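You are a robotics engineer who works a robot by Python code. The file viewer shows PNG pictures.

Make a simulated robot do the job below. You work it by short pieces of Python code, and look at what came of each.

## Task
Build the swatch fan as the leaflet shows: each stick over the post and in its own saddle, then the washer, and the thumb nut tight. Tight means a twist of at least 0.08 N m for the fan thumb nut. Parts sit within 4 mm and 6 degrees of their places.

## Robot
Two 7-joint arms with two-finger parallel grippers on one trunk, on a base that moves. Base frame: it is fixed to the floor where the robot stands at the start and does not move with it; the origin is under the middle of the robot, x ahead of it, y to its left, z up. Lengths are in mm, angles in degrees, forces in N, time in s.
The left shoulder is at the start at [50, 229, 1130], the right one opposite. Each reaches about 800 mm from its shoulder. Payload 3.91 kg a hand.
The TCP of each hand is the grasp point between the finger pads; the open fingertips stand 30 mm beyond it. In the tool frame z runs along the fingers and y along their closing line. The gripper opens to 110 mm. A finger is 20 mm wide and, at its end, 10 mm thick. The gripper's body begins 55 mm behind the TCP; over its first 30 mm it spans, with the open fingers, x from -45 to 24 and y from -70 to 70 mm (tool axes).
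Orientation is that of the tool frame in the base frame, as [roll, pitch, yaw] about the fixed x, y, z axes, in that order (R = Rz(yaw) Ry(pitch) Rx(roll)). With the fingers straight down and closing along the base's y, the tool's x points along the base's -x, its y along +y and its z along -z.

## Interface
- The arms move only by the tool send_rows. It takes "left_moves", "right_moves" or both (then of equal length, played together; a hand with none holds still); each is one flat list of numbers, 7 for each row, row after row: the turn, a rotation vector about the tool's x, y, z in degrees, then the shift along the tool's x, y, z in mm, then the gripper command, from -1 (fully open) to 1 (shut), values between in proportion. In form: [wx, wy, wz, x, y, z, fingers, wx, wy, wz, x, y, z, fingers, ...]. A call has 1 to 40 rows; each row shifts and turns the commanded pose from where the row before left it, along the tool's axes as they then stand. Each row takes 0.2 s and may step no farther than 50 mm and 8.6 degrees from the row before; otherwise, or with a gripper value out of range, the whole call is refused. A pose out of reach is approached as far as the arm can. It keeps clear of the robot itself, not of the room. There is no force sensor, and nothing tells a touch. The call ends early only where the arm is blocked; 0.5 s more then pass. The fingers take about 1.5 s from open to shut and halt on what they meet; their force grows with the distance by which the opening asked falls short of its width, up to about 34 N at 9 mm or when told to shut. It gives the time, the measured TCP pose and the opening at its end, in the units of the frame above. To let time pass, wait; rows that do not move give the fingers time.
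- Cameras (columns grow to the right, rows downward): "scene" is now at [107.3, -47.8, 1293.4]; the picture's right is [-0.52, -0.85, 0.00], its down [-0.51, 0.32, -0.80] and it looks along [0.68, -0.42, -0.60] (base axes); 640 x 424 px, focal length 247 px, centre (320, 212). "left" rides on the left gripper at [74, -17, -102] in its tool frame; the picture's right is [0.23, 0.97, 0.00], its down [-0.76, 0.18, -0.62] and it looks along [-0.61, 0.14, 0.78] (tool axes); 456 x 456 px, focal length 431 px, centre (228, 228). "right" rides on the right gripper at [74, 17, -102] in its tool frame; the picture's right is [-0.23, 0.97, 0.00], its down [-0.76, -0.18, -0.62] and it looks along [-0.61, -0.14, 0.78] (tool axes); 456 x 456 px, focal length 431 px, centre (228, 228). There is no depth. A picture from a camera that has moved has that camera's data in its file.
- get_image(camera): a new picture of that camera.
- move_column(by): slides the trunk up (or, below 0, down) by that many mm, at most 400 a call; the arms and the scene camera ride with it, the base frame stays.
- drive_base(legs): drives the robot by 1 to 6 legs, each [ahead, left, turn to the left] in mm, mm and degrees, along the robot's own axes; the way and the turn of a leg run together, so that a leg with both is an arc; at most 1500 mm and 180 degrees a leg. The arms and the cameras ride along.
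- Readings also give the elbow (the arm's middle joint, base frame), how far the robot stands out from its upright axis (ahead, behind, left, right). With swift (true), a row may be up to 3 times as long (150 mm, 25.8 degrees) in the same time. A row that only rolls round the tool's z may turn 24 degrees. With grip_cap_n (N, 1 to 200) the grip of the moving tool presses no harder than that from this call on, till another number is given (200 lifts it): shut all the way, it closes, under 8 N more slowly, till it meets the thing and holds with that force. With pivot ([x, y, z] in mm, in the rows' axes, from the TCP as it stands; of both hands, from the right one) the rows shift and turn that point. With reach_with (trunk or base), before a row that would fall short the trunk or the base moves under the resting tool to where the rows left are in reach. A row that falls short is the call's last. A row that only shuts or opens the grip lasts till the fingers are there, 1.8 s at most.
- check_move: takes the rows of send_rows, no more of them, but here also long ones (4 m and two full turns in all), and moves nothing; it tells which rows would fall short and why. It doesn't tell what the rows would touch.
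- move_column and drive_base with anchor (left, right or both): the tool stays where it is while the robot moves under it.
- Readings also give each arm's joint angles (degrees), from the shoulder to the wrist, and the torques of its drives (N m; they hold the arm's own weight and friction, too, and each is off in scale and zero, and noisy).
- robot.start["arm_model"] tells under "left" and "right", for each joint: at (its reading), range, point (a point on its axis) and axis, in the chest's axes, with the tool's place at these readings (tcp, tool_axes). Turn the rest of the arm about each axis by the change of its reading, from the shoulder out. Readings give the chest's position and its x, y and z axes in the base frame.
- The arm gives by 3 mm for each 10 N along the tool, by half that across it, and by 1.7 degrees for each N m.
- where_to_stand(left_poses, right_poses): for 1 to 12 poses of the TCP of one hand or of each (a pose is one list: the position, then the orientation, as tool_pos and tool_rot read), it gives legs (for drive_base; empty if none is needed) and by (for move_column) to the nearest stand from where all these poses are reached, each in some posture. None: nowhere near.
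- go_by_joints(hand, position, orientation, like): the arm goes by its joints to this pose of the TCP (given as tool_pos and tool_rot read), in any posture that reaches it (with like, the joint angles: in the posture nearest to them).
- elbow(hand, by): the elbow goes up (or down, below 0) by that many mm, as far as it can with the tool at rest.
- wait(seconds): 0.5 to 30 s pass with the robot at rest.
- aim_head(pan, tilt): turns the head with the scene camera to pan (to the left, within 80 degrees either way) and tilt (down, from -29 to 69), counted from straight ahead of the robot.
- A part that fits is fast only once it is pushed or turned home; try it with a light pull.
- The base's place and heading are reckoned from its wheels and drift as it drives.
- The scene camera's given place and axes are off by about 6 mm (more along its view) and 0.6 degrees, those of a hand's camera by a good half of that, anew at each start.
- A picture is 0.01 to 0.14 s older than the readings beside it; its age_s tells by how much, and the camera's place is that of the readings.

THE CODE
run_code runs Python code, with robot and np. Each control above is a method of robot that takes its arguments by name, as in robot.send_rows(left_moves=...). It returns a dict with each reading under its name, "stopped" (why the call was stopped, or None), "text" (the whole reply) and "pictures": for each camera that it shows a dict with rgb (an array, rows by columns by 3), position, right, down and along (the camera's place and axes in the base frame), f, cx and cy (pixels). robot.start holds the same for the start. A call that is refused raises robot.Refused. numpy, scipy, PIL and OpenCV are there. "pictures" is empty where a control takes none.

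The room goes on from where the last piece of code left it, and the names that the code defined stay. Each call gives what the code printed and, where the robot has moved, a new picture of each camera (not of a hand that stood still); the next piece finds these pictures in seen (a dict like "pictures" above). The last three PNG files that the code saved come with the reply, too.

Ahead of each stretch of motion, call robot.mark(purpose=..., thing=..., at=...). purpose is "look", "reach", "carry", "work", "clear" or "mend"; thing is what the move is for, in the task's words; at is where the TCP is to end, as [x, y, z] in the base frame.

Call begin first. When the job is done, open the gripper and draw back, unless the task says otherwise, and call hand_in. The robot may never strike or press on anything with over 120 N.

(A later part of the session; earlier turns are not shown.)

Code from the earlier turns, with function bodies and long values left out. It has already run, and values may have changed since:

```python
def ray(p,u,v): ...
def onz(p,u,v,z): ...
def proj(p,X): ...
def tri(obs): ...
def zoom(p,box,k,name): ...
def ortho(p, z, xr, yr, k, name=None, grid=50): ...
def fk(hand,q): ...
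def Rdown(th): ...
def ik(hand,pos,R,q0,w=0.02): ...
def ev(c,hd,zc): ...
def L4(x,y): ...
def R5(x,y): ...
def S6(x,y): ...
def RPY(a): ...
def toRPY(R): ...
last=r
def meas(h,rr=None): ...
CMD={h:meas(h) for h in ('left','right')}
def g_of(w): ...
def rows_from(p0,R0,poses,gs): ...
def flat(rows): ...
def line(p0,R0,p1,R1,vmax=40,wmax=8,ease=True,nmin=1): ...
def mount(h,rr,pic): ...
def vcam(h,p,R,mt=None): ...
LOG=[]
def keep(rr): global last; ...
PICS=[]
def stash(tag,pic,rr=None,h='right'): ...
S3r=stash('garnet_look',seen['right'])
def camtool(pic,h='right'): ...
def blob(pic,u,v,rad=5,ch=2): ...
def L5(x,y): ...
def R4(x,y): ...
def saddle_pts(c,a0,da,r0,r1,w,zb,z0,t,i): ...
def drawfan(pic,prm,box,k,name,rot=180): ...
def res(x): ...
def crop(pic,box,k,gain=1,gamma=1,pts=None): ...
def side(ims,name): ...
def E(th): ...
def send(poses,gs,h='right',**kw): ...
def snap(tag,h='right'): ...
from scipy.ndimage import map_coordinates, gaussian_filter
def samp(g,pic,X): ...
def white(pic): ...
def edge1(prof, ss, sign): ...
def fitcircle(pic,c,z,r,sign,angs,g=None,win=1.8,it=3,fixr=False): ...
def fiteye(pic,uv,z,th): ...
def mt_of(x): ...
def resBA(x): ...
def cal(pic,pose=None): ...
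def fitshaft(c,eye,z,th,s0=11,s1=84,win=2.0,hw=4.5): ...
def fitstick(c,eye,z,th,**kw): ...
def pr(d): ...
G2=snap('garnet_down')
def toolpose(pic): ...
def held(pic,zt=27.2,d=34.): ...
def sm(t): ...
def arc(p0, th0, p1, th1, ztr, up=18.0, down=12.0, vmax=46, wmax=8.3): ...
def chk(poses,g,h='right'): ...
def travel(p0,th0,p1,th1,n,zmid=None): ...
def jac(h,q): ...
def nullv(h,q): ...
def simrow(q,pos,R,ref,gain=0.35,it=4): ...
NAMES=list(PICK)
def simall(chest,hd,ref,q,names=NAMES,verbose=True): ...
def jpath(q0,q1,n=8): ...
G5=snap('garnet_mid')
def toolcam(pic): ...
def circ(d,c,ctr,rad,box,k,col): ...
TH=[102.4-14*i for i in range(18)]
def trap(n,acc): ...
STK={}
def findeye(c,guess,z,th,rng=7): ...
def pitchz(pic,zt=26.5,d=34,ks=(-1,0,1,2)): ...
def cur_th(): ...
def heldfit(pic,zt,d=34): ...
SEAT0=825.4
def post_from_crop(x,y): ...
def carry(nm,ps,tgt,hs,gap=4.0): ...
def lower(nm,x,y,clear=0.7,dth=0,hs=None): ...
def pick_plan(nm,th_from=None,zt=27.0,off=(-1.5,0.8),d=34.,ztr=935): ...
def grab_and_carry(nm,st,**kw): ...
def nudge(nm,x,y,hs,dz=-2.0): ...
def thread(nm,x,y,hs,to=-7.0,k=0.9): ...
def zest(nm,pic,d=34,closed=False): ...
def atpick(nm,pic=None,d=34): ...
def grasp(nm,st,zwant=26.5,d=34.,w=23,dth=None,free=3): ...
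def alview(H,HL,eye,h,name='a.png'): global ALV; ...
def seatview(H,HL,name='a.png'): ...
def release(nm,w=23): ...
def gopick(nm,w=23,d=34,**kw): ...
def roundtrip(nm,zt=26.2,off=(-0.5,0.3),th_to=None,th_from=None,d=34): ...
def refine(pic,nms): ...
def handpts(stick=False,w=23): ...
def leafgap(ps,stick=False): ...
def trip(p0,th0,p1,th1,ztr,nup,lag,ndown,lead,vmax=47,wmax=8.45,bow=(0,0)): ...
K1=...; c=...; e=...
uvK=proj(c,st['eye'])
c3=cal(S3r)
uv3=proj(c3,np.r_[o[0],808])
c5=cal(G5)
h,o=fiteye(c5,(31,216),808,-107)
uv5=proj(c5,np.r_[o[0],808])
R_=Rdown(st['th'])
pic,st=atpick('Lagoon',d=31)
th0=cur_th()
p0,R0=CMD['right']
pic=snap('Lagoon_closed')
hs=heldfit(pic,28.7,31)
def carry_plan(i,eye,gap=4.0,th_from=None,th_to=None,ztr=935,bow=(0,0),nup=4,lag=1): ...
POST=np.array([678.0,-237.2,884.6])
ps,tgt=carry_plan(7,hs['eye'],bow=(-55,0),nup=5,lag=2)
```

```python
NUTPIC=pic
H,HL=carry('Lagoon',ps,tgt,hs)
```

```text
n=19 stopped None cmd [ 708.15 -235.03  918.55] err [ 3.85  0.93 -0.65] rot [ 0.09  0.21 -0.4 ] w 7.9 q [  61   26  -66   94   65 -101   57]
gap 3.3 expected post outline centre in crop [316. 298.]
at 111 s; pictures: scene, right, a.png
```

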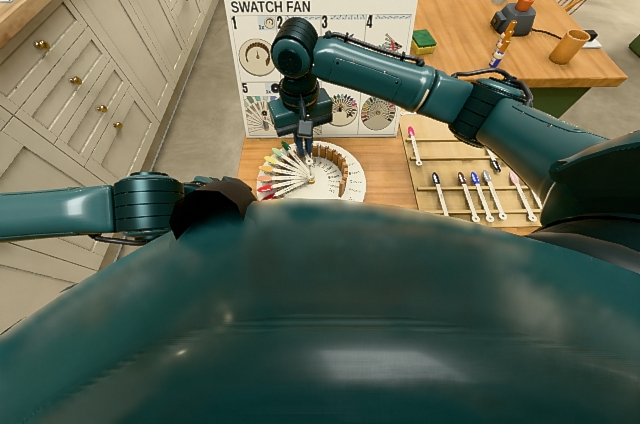

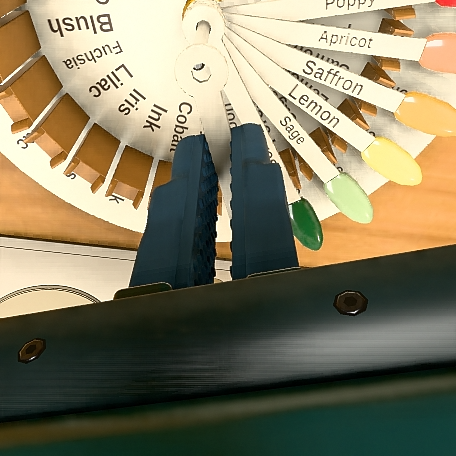

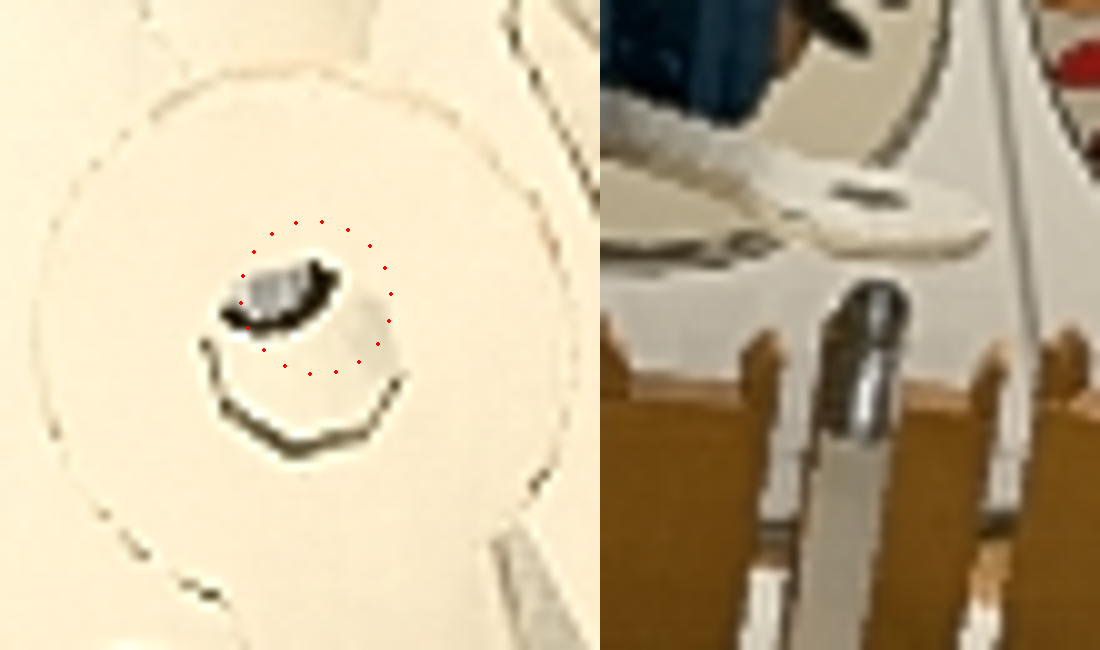

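```python
def thread(nm,x,y,hs,to=-7.0,k=0.9):
    e=post_from_crop(x,y)*k;th=cur_th();p0,R0=CMD['right']
    gap=last['right_tool_pos'][2]+hs['eye'][2]-1.25-POST[2];depth=gap-to
    p1=p0+e[0]*E(th)+e[1]*E(th+90)
    fr=(0.05,0.2,0.45,0.75,1) if np.hypot(*e[:2])>1.3 else (0.08,0.35,0.7,1)
    r=send([(p1+[0,0,-depth*a],R0) for a in fr],1)
    H=snap(nm+'_on');HL=snap(nm+'_on','left')
    alview(H,HL,hs['eye'],r['right_tool_pos'][2]+hs['eye'][2]-1.25-POST[2])
thread('Lagoon',266,263,hs,k=0.95)
```

```text
post - eye [-1.45 -1.24]
n=5 stopped None cmd [ 706.87 -236.31  908.2 ] err [ 2.03 -0.19  0.1 ] rot [ 0.31 -0.08 -0.5 ] w 7.9 q [  60   26  -66   94   64 -100   56]
gap -6.3 expected post outline centre in crop [299. 405.]
at 112 s; pictures: scene, right, a.png
```

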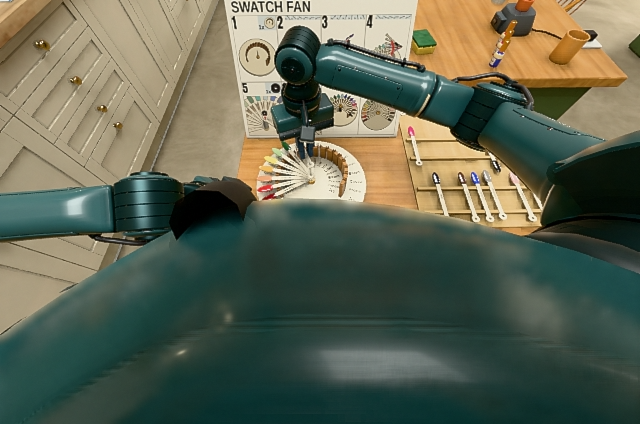

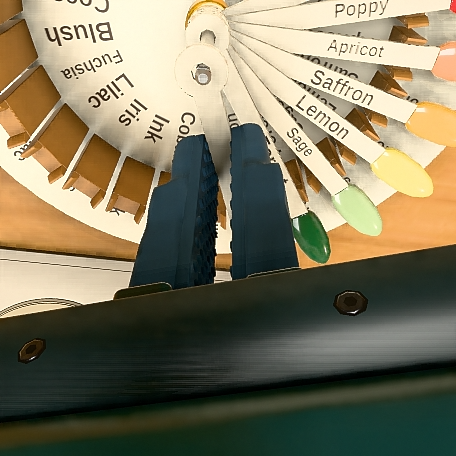

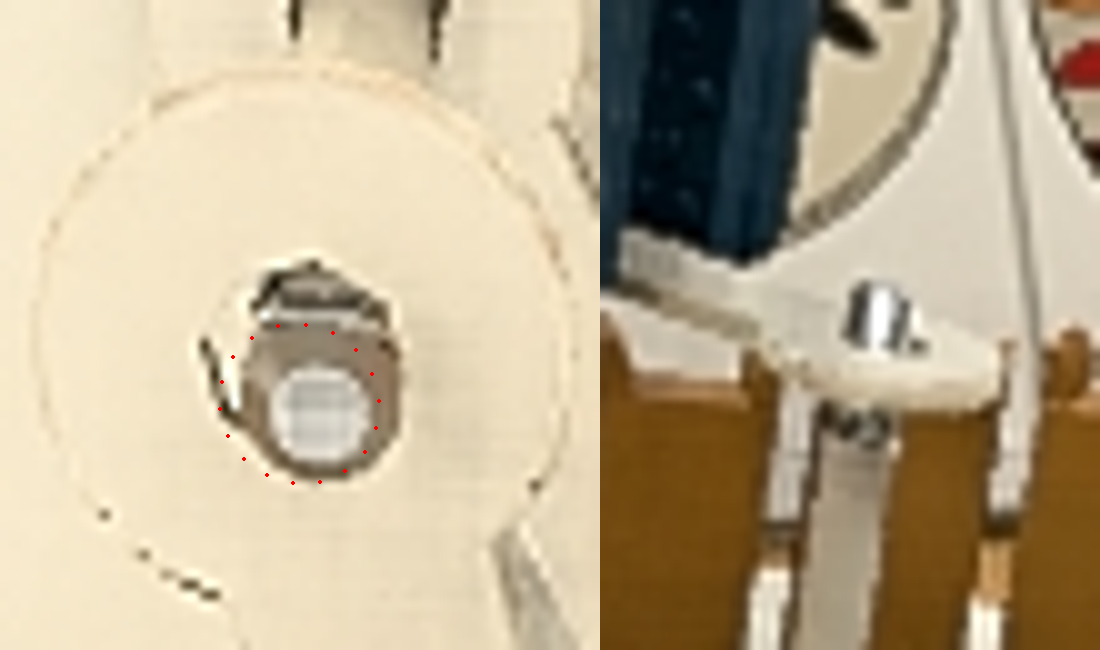

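```python
H,HL=lower('Lagoon',323,399,clear=1.3)
release('Lagoon')
for nm in ('Mist','Blush','Cobalt','Pebble'): STK[nm]=(STK[nm][0]+[-1.8,0.3,0],-17)
okk=roundtrip('Mist',off=(0,0))
```

```text
post - eye [-0.03  0.75]
n=4 stopped None cmd [ 706.8  -235.71  874.15] err [2.3  0.21 0.15] rot [-0.01  0.1  -0.2 ] w 7.9 q [ 57  26 -68  92  61 -97  55]
n=1 stopped None cmd [ 706.8  -235.71  874.15] err [ 3.2  -0.59  0.15] rot [-0.1  -0.01 -0.2 ] w 22.9 q [ 57  26 -68  92  61 -96  55]
18 16 every row is in reach
at 114 s; pictures: scene, right, a.png
```

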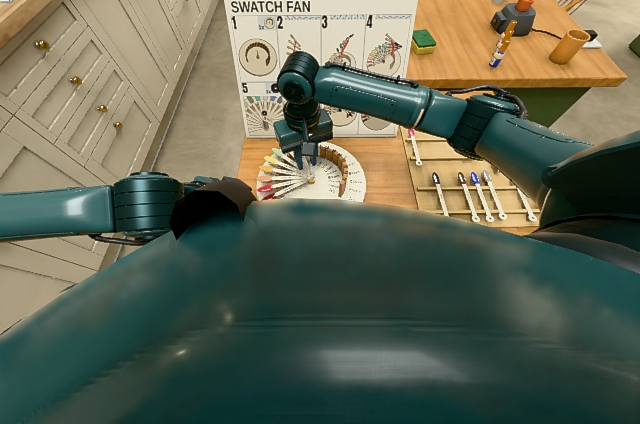

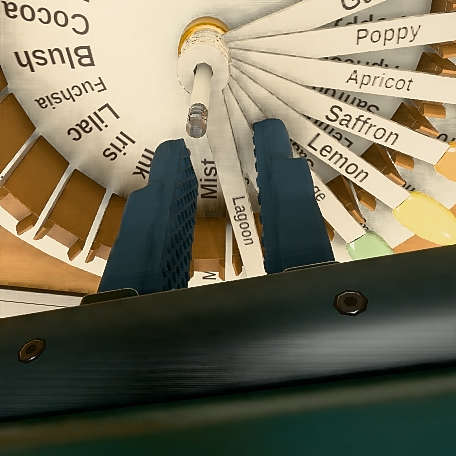

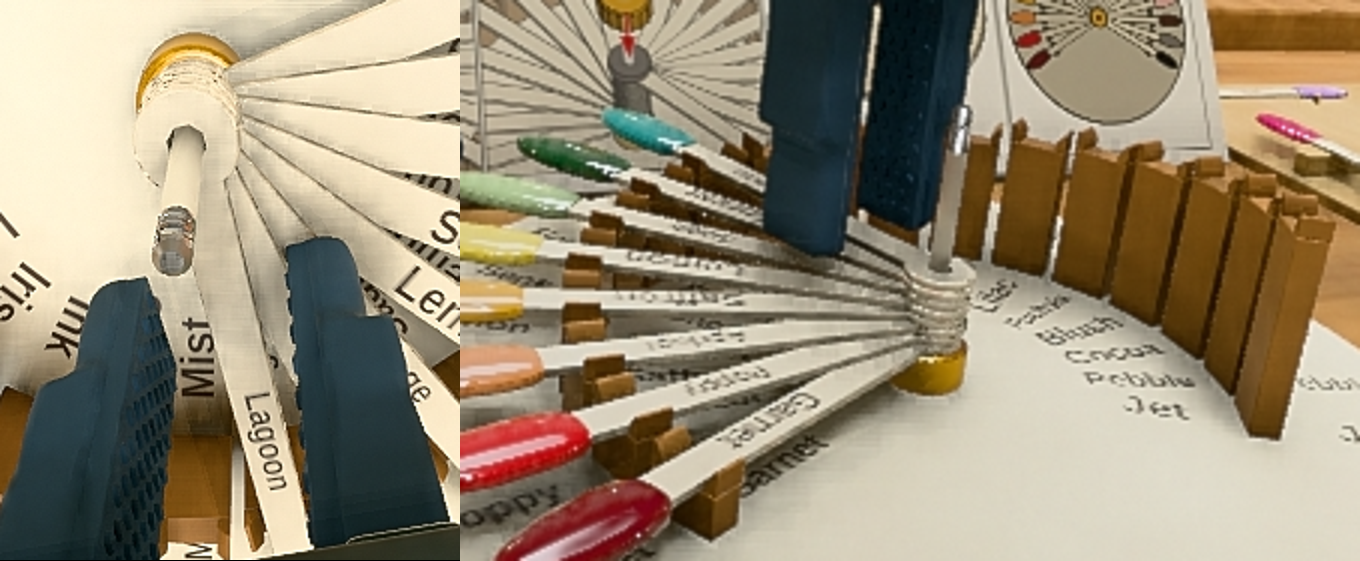

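```python
pic,st=gopick('Mist',zt=26.6,off=(0,0))
```

```text
n=18 stopped None cmd [ 452.85 -723.    843.9 ] err [ 0.55  0.8  -1.2 ] rot [ 0.19 -0.06 -0.4 ] w 22.9 q [ 40 108 -86 101  99 -44   7]
z read 25.6 pitch 25.2 ring 25.0
{'eye': [-34.41, -1.58, -25.08], 'hole': [-34.25, -1.67], 'rh': 2.95, 'ro': 8.36, 'dho': [0.32, -0.17], 'th': 0.25, 'off': 0.01, 'w': 8.74, 'n': 46, 'mad': 0.08}
at 118 s; pictures: scene, right
```

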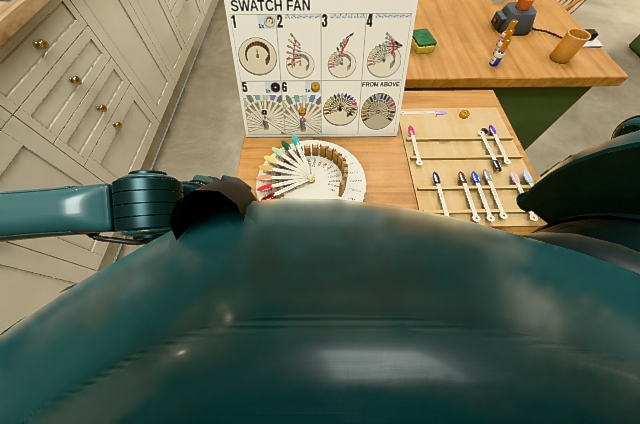

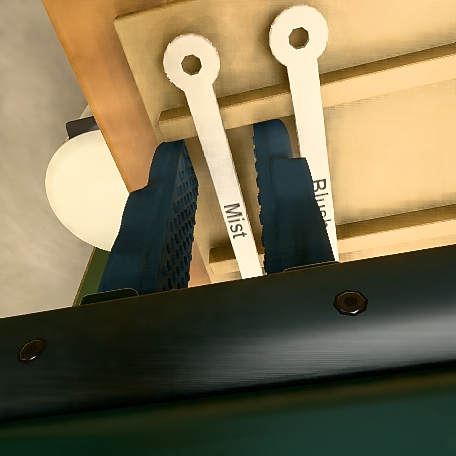

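```python
refine(pic,['Blush'])
POST=np.array([677.3,-237.4,884.6])
hs=grab_and_carry('Mist',st)
```

```text
Blush moved estimate by [-0.61 -1.47  0.  ] -16.7 0.84
n=2 stopped None cmd [ 452.43 -724.37  845.32] err [-0.03 -0.53 -1.12] rot [ 0.07 -0.12 -0.05] w 8.0 q [ 40 108 -86 101  99 -44   6]
z read 27.1 pitch 28.1 ring 27.1
{'eye': [-34.53, 0.27, -26.65], 'hole': [-34.42, 0.23], 'rh': 2.92, 'ro': 8.33, 'dho': [0.22, -0.09], 'th': -0.44, 'off': 0.04, 'w': 8.71, 'n': 12, 'mad': 0.04}
grip ok True
n=16 stopped None cmd [ 711.3  -243.43  916.5 ] err [0.6  0.03 1.8 ] rot [ 0.08 -0.12  0.  ] w 8.0 q [  62   27  -67   95   66 -100   70]
gap 5.8 expected post outline centre in crop [324. 277.]
at 122 s; pictures: scene, right, a.png
```

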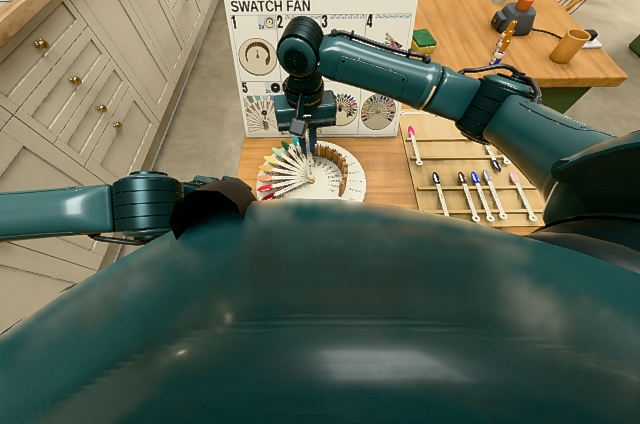

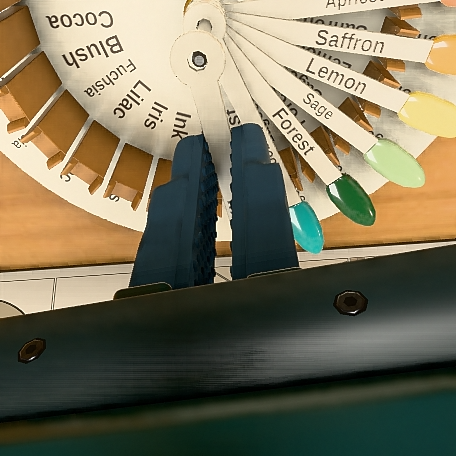

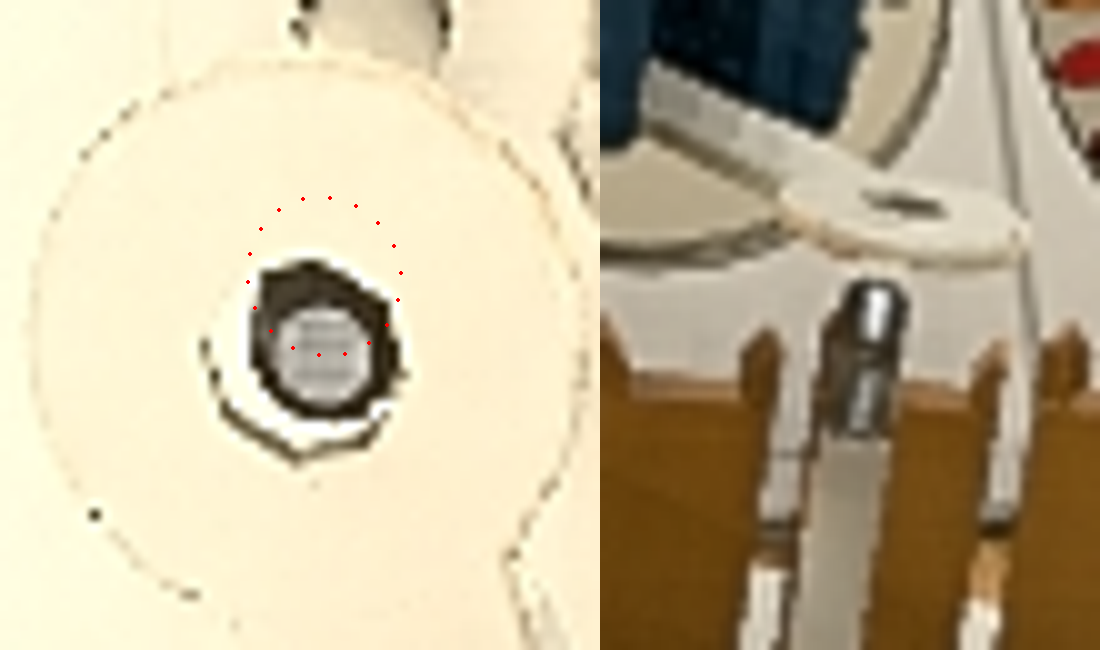

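```python
ZB=[0.]
def thread(nm,x,y,hs,gap,to=-7.0,k=0.9):
    global ALV
    c,box,kk,ctr=ALV;ALV=(c,box,kk,np.array(hs['eye'])-[0,0,1.25+gap+0.9])
    e=post_from_crop(x,y)*k;th=cur_th();p0,R0=CMD['right'];depth=gap-to
    ZB[0]=POST[2]+gap+1.25-hs['eye'][2]-p0[2];print('true z - commanded',round(ZB[0],2))
    p1=p0+e[0]*E(th)+e[1]*E(th+90)
    print('post in commanded frame',(p1+hs['eye'][0]*E(th)+hs['eye'][1]*E(th+90))[:2])
    fr=(0.05,0.2,0.45,0.75,1) if np.hypot(*e[:2])>1.3 else (0.08,0.35,0.7,1)
    r=send([(p1+[0,0,-depth*a],R0) for a in fr],1)
    H=snap(nm+'_on');HL=snap(nm+'_on','left')
    alview(H,HL,hs['eye'],to)
def lower(nm,x,y,clear=0.7,dth=0,hs=None):
    i=NAMES.index(nm);e=post_from_crop(x,y)*0.8;th=cur_th();p0,R0=CMD['right']
    p1=p0+e[0]*E(th)+e[1]*E(th+90)
    if dth: p1=p1+hs['eye'][0]*E(th)-hs['eye'][0]*E(th+dth)
    p1[2]=SEAT0+2.5*i+30+clear-0.7*ZB[0]-0.3
    robot.mark(purpose="carry",thing=nm+" stick",at=list(map(float,p1)))
    r=send(line(p0,R0,p1,Rdown(th+dth),vmax=14,nmin=2),1)
    H=snap(nm+'_seat');HL=snap(nm+'_seat','left');seatview(H,HL)
    return H,HL
thread('Mist',325,344,hs,3.8)
```

```text
post - eye [ 1.37 -0.23]
true z - commanded -0.2
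post in commanded frame [ 678.48 -237.81]
n=4 stopped None cmd [ 712.48 -243.84  905.7 ] err [1.42 0.74 0.6 ] rot [ 0.1  -0.02  0.  ] w 8.0 q [ 61  27 -67  94  65 -99  69]
gap -7.0 expected post outline centre in crop [298. 414.]
at 124 s; pictures: scene, right, a.png
```

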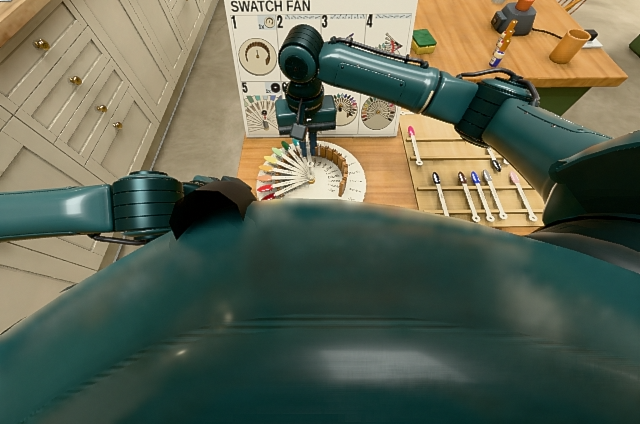

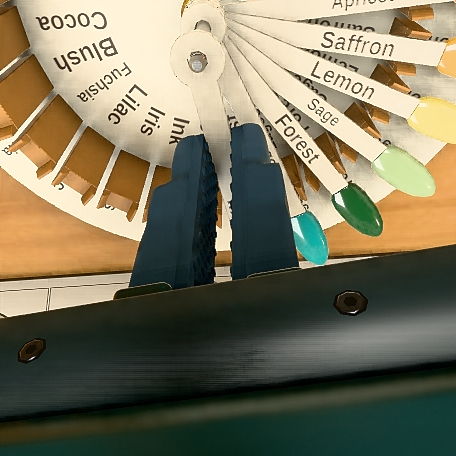

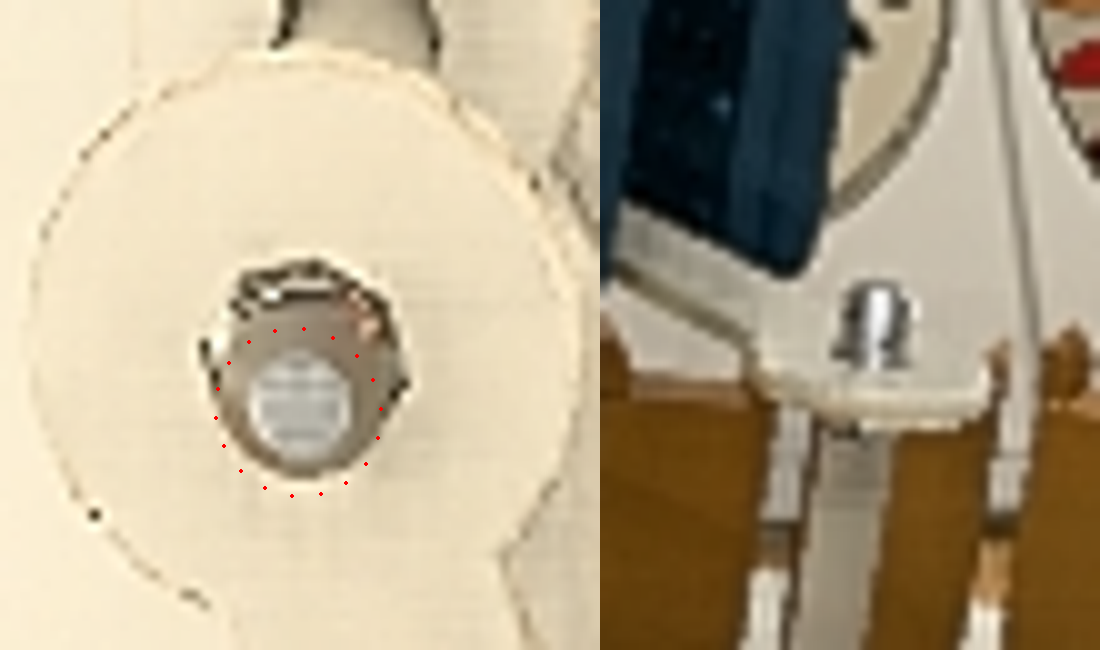

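```python
H,HL=lower('Mist',302,395,clear=0.7)
release('Mist')
STK['Cobalt']=(STK['Cocoa'][0]+32*E(-107),-17)
if roundtrip('Cobalt',off=(0,0)): pic,st=gopick('Cobalt',zt=26.8,off=(0,0))
```

```text
post - eye [-0.5   0.26]
n=3 stopped None cmd [ 712.12 -243.57  875.94] err [ 1.98 -1.03  1.86] rot [ 0.08 -0.12 -0.1 ] w 8.0 q [ 58  27 -69  92  62 -96  68]
n=1 stopped None cmd [ 712.12 -243.57  875.94] err [ 1.88 -0.93  1.76] rot [ 0.08 -0.12 -0.1 ] w 22.9 q [ 58  27 -69  92  62 -96  68]
16 14 every row is in reach
n=16 stopped None cmd [ 488.92 -601.09  844.1 ] err [0.18 1.39 1.3 ] rot [ 0.1  -0.03  0.2 ] w 22.9 q [ 34 103 -75 120  78 -50  40]
z read 28.3 pitch 30.3 ring 28.5
{'eye': [-32.93, -0.82, -28.86], 'hole': [-32.77, -0.85], 'rh': 2.94, 'ro': 8.32, 'dho': [0.33, -0.06], 'th': -0.05, 'off': -0.02, 'w': 8.7, 'n': 48, 'mad': 0.05}
at 129 s; pictures: scene, right, a.png
```

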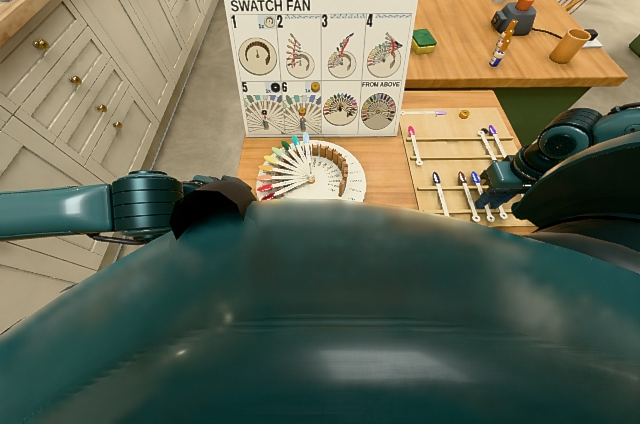

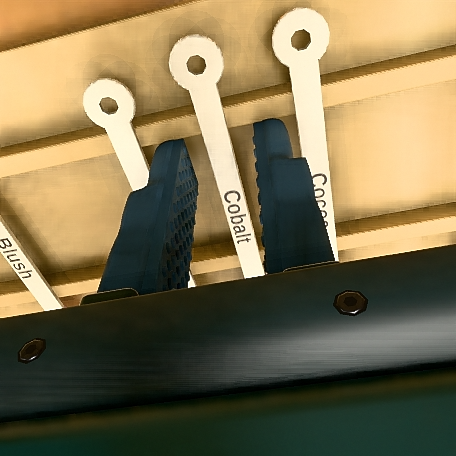

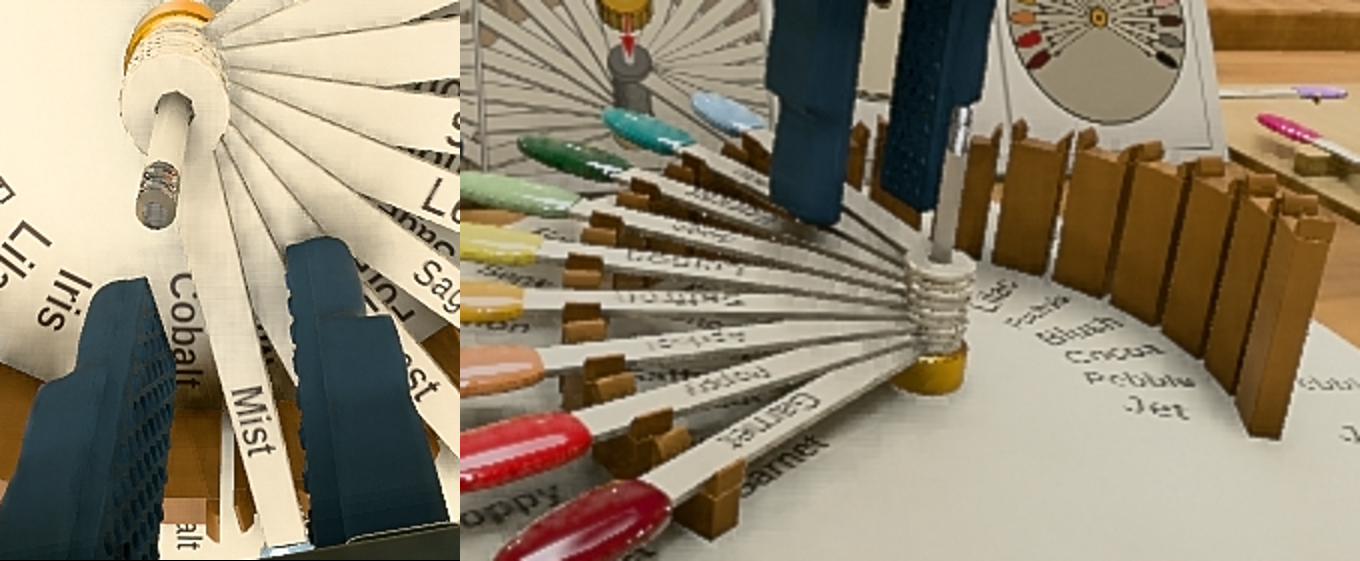

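```python
refine(pic,['Pebble','Cocoa'])
POST=np.array([677.7,-237.6,884.6])
hs=grab_and_carry('Cobalt',st,zwant=26.8)
```

```text
Pebble moved estimate by [-0.91  0.01  0.  ] -17.1 0.86
Cocoa moved estimate by [ 0.17 -1.16  0.  ] -17.1 0.85
n=2 stopped None cmd [ 488.67 -601.9   842.04] err [1.33 1.2  3.86] rot [ 0.09  0.29 -0.45] w 8.5 q [ 34 102 -74 120  78 -50  40]
z read 28.8 pitch 30.5 ring 28.5
{'eye': [-33.84, 0.13, -27.59], 'hole': [-33.74, 0.08], 'rh': 2.92, 'ro': 8.24, 'dho': [0.21, -0.1], 'th': -0.05, 'off': 0.02, 'w': 8.67, 'n': 13, 'mad': 0.02}
grip ok True
n=14 stopped None cmd [ 708.66 -251.26  917.44] err [ 1.14  0.56 -0.84] rot [ 0.05 -0.13 -0.3 ] w 8.4 q [  60   28  -64   96   64 -102   83]
gap 3.2 expected post outline centre in crop [322. 308.]
at 134 s; pictures: scene, right, a.png
```

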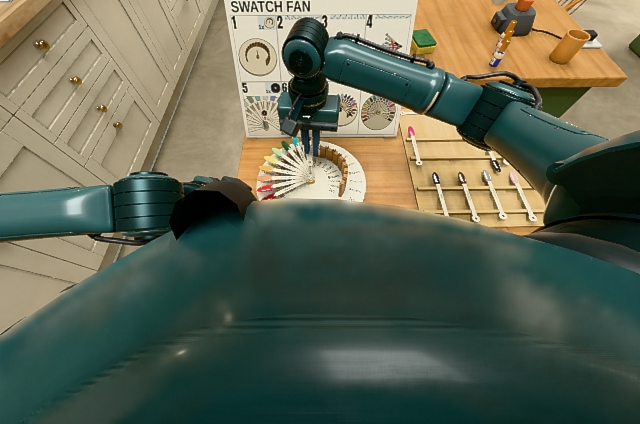

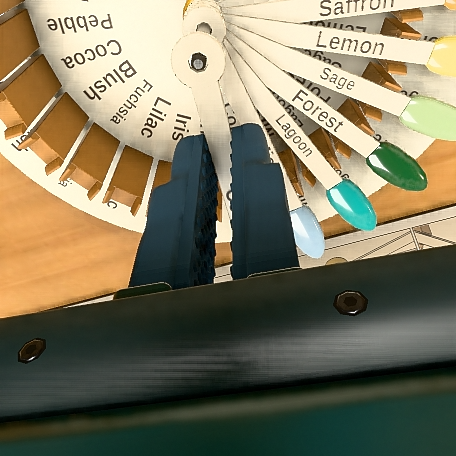

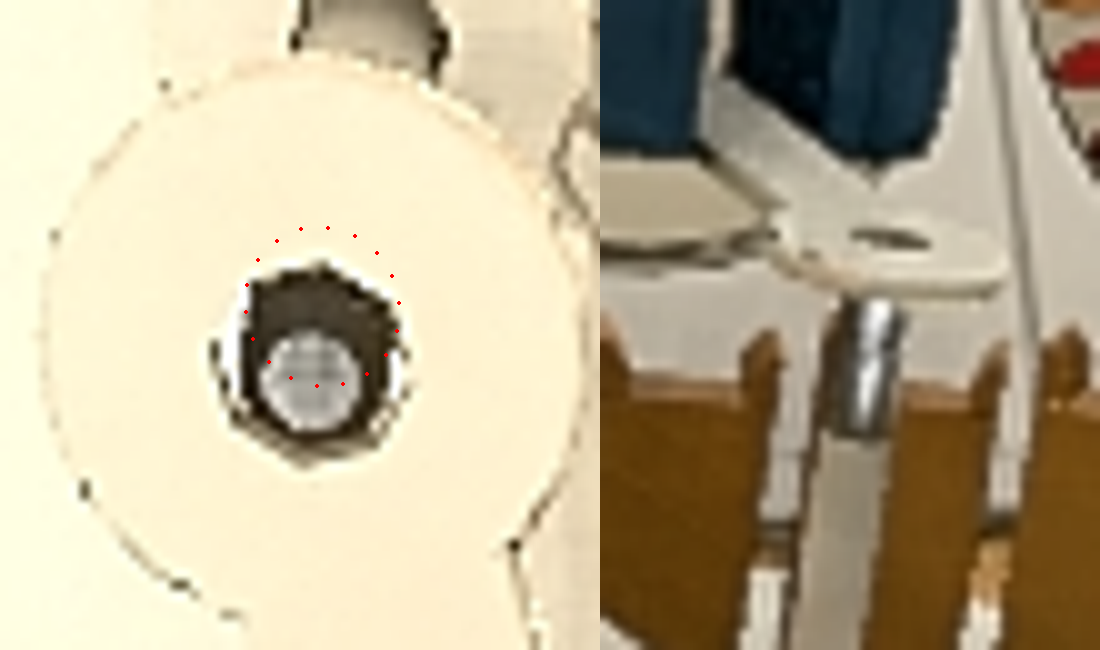

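```python
hs=heldfit([p_ for p_ in PICS if p_['tag']=='Cobalt_closed'][0],28.9)
thread('Cobalt',313,369,hs,1.5,k=0.8)
```

```text
{'eye': [-33.46, -0.06, -28.9], 'hole': [-33.35, -0.11], 'rh': 2.95, 'ro': 8.32, 'dho': [0.21, -0.1], 'th': -0.03, 'off': 0.01, 'w': 8.78, 'n': 13, 'mad': 0.03}
post - eye [ 1.23 -0.54]
true z - commanded -1.19
post in commanded frame [ 678.7  -238.72]
n=4 stopped None cmd [ 709.39 -252.05  908.94] err [0.91 0.25 0.96] rot [ 0.05 -0.13 -0.3 ] w 8.4 q [  59   28  -65   95   63 -101   83]
gap -7.0 expected post outline centre in crop [302. 417.]
at 135 s; pictures: scene, right, a.png
```

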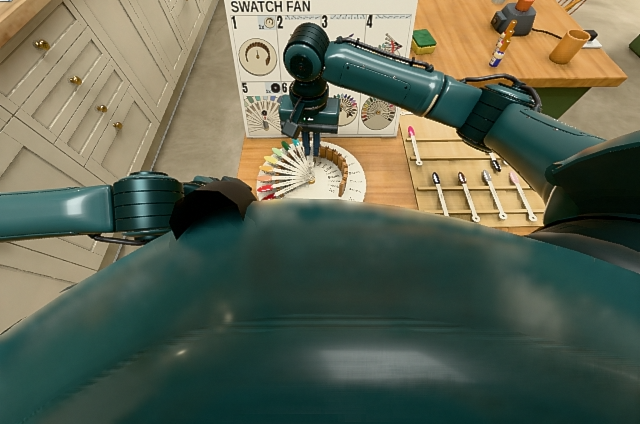

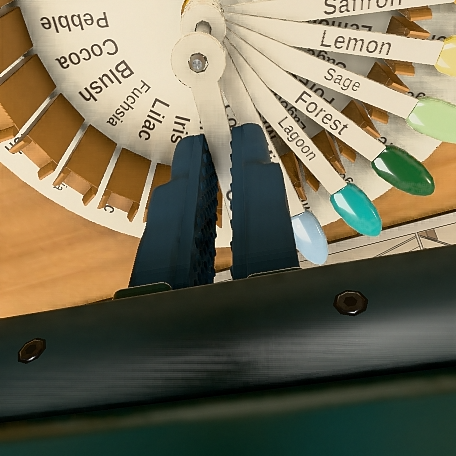

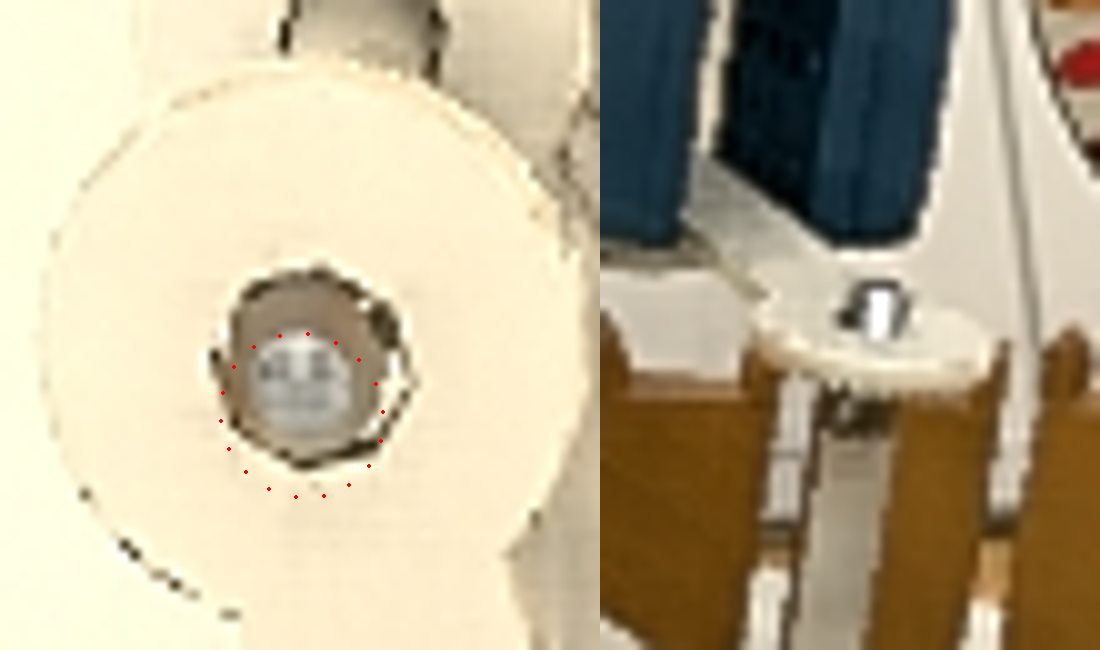

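```python
ZB[0]=0.3
H,HL=lower('Cobalt',302,392,clear=1.6)
release('Cobalt')
if roundtrip('Ink',off=(0,0)): pic,st=gopick('Ink',zt=26.2,off=(0,0))
```

```text
post - eye [-0.71  0.2 ]
n=3 stopped None cmd [ 708.93 -251.68  878.99] err [ 2.27 -0.32  0.31] rot [-0.13 -0.05 -0.5 ] w 8.4 q [ 56  28 -66  93  61 -98  82]
n=1 stopped None cmd [ 708.93 -251.68  878.99] err [ 2.27 -0.02  0.21] rot [-0.13 -0.05 -0.5 ] w 23.3 q [ 56  28 -66  94  61 -98  82]
14 11 every row is in reach
n=14 stopped None cmd [ 518.29 -509.94  843.5 ] err [-0.49  0.44  1.  ] rot [ 0.03  0.1  -0.38] w 23.3 q [ 34  90 -69 127  67 -63  60]
z read 27.4 pitch nan ring 27.5
{'eye': [-34.53, -0.77, -27.18], 'hole': [-34.39, -0.82], 'rh': 2.93, 'ro': 8.34, 'dho': [0.28, -0.09], 'th': 0.1, 'off': -0.01, 'w': 8.7, 'n': 49, 'mad': 0.06}
at 140 s; pictures: scene, right, a.png
```

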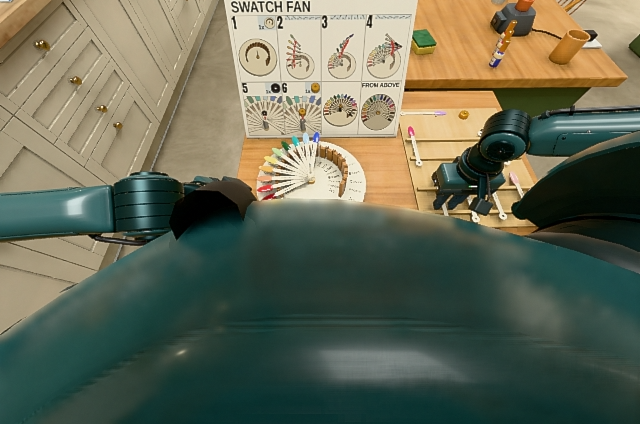

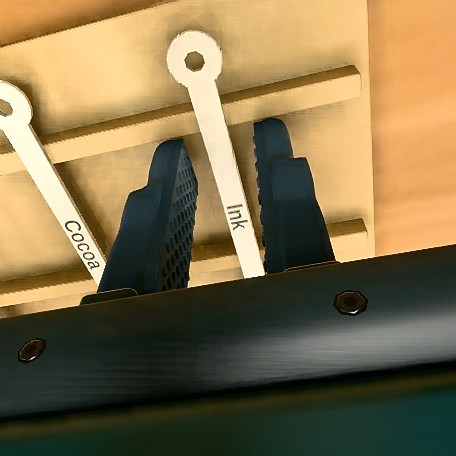

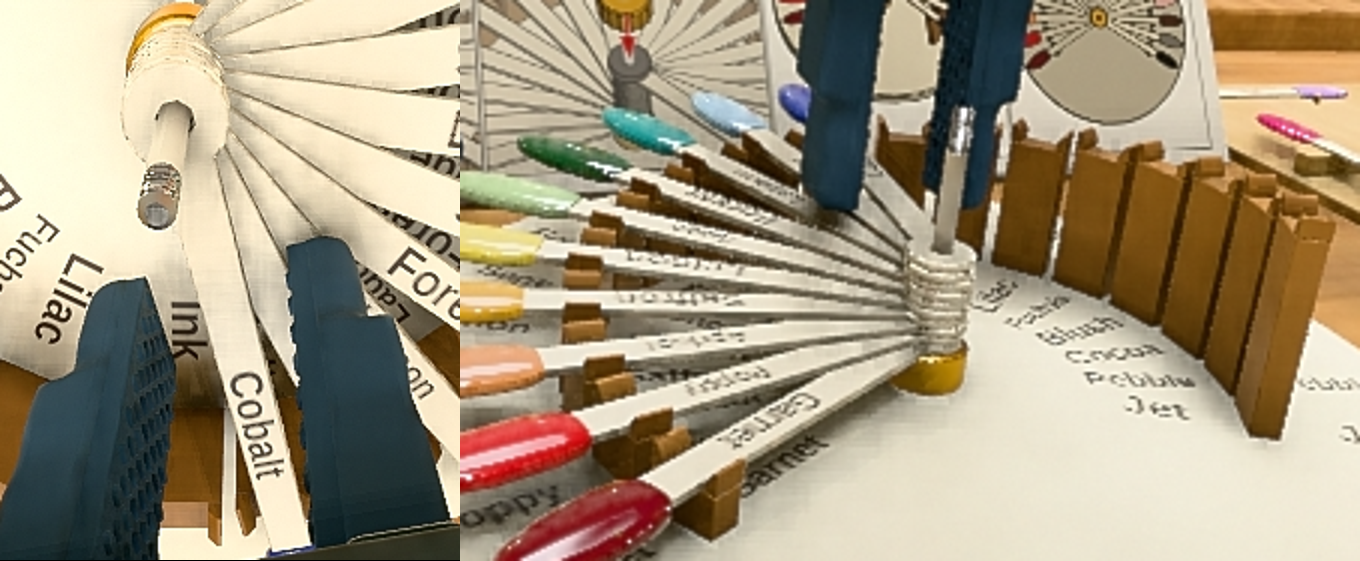

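```python
def grasp(nm,st,zwant=26.5,d=34.,w=23,dth=None,free=3):
    th0=cur_th();p0=CMD['right'][0];z=-st['eye'][2]
    dth=st['th'] if dth is None else dth
    if abs(dth)<1: dth=0
    g=st['eye']+d*E(dth)
    if abs(g[0])<free: g[0]=0
    tgt=p0+g[0]*E(th0)+g[1]*E(th0+90)+[0,0,zwant-z]
    R_=Rdown(th0+dth)
    robot.mark(purpose="reach",thing=nm+" stick",at=list(map(float,tgt)))
    if abs(g[1])<1.2 and g[0]==0 and dth==0 and 25.2<z<27.8: r=send([CMD['right']],1,grip_cap_n=18);z1=z
    else: r=send([(tgt,R_),(tgt,R_)],[g_of(w),1],grip_cap_n=18);z1=None
    pic=snap(nm+'_closed')
    z=zest(nm,pic,d,True)
    if z1: z=(z+z1)/2
    hs=heldfit(pic,z,d)
    ok=7.0<r['right_width']<8.8 and abs(hs['eye'][1])<1 and 24<z<29.2 and abs(hs['ro']-8.35)<0.3
    print('grip ok',ok)
    return hs,ok
def grab_and_carry(nm,st,cp={},**kw):
    hs,ok=grasp(nm,st,**kw)
    if not ok: return hs
    ps,tgt=carry_plan(NAMES.index(nm),hs['eye'],gap=4.3,**cp);t=chk(ps,1)
    if 'every row' not in t: print(t);return hs
    if leafgap(ps,True).min()<35: print('leaflet',leafgap(ps,True));return hs
    carry(nm,ps,tgt,hs,4.3);return hs
POST=np.array([677.9,-237.9,884.6])
hs=grab_and_carry('Ink',st)
```

```text
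n=1 stopped None cmd [ 518.29 -509.94  843.5 ] err [-0.59  0.64  1.1 ] rot [-0.    0.   -0.38] w 8.0 q [ 34  90 -69 127  67 -63  60]
z read 27.5 pitch nan ring 28.1
{'eye': [-34.45, -0.16, -27.35], 'hole': [-34.33, -0.23], 'rh': 2.95, 'ro': 8.31, 'dho': [0.24, -0.14], 'th': 0.03, 'off': 0.02, 'w': 8.81, 'n': 14, 'mad': 0.04}
grip ok True
n=11 stopped None cmd [ 705.29 -258.8   917.5 ] err [1.01 0.4  1.  ] rot [-0.06 -0.08 -0.3 ] w 8.0 q [  60   30  -65   97   65 -101   97]
gap 5.3 expected post outline centre in crop [322. 281.]
at 143 s; pictures: scene, right, a.png
```

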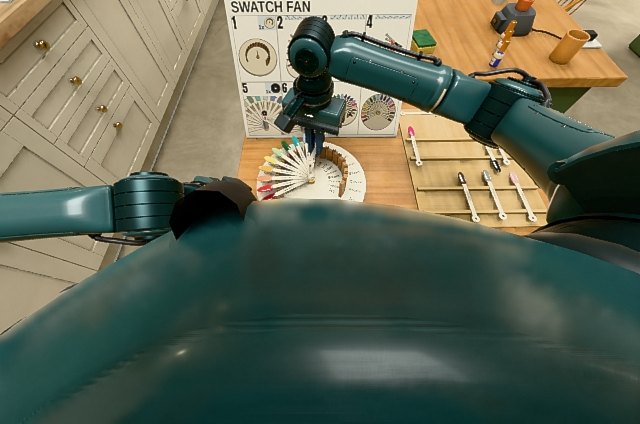

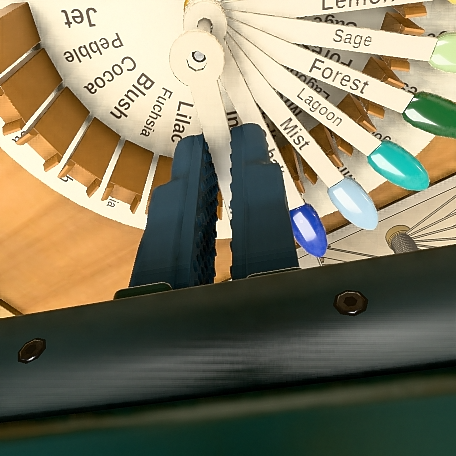

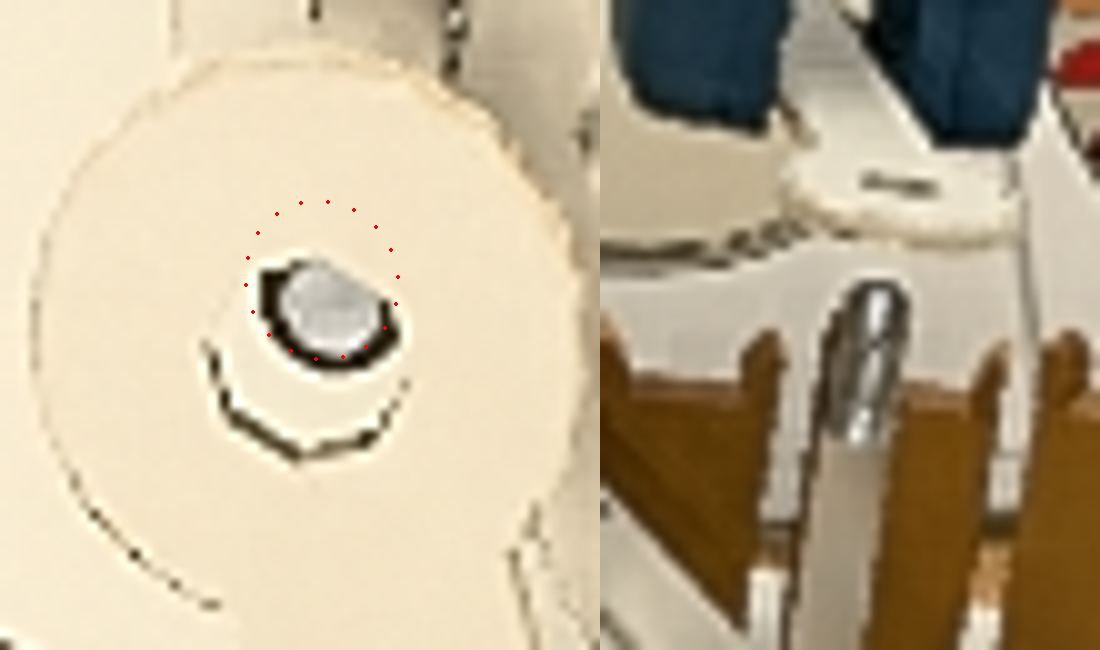

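```python
thread('Ink',335,296,hs,5.0,k=0.7)
```

```text
post - eye [0.42 0.33]
true z - commanded 0.7
post in commanded frame [ 678.27 -237.9 ]
n=4 stopped None cmd [ 705.67 -258.8   905.5 ] err [ 0.43 -0.1   1.  ] rot [-0.06 -0.08 -0.2 ] w 8.0 q [  59   30  -66   97   64 -100   97]
gap -7.0 expected post outline centre in crop [296. 412.]
at 145 s; pictures: scene, right, a.png
```

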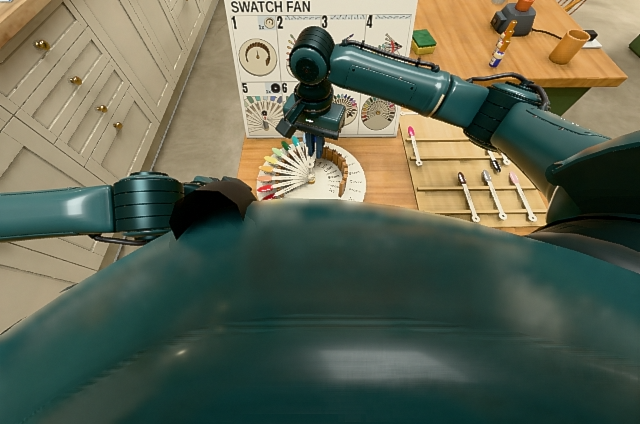

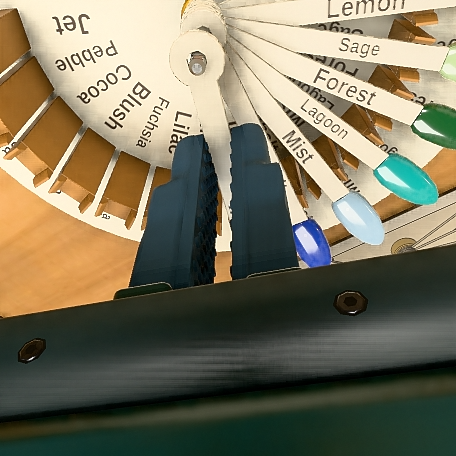

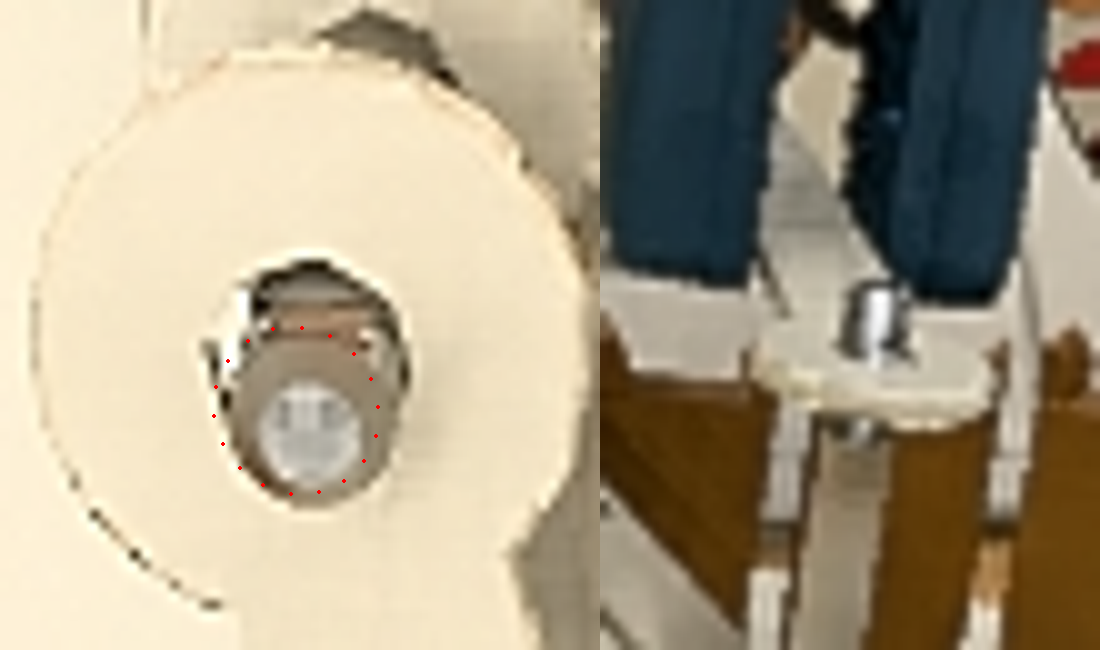

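```python
H,HL=lower('Ink',313,424,clear=0.8)
release('Ink')
byTag=lambda t:[p_ for p_ in PICS if p_['tag']==t][-1]
print(STK['Iris']);refine(byTag('Lemon_down'),['Iris']);STK['Iris']=(STK['Iris'][0]+[0.6,0.6,0],-17)
if roundtrip('Iris',off=(0,0)): pic,st=gopick('Iris',zt=26.2,off=(0,0))
```

```text
post - eye [0.44 0.39]
n=3 stopped None cmd [ 706.13 -258.76  880.41] err [ 1.77 -1.04  0.39] rot [-0.   0.  -0.2] w 8.0 q [ 57  30 -67  95  62 -97  96]
n=1 stopped None cmd [ 706.13 -258.76  880.41] err [ 2.37 -1.84  1.99] rot [-0.   0.  -0.3] w 23.1 q [ 57  30 -67  95  62 -97  95]
(array([ 583.75, -730.53,  817.3 ]), -17)
Iris moved estimate by [-2.71 -0.06  0.  ] -17.0 0.84
17 15 every row is in reach
n=17 stopped None cmd [ 614.15 -739.94  843.5 ] err [-1.45 -0.16  2.1 ] rot [-0.22 -0.04  0.1 ] w 23.1 q [ 36  81 -57  73  89 -68   7]
z read 28.5 pitch nan ring 28.8
{'eye': [-33.11, 0.29, -28.37], 'hole': [-33.0, 0.24], 'rh': 2.94, 'ro': 8.33, 'dho': [0.21, -0.1], 'th': 0.11, 'off': 0.01, 'w': 8.83, 'n': 60, 'mad': 0.05}
at 150 s; pictures: scene, right, a.png
```

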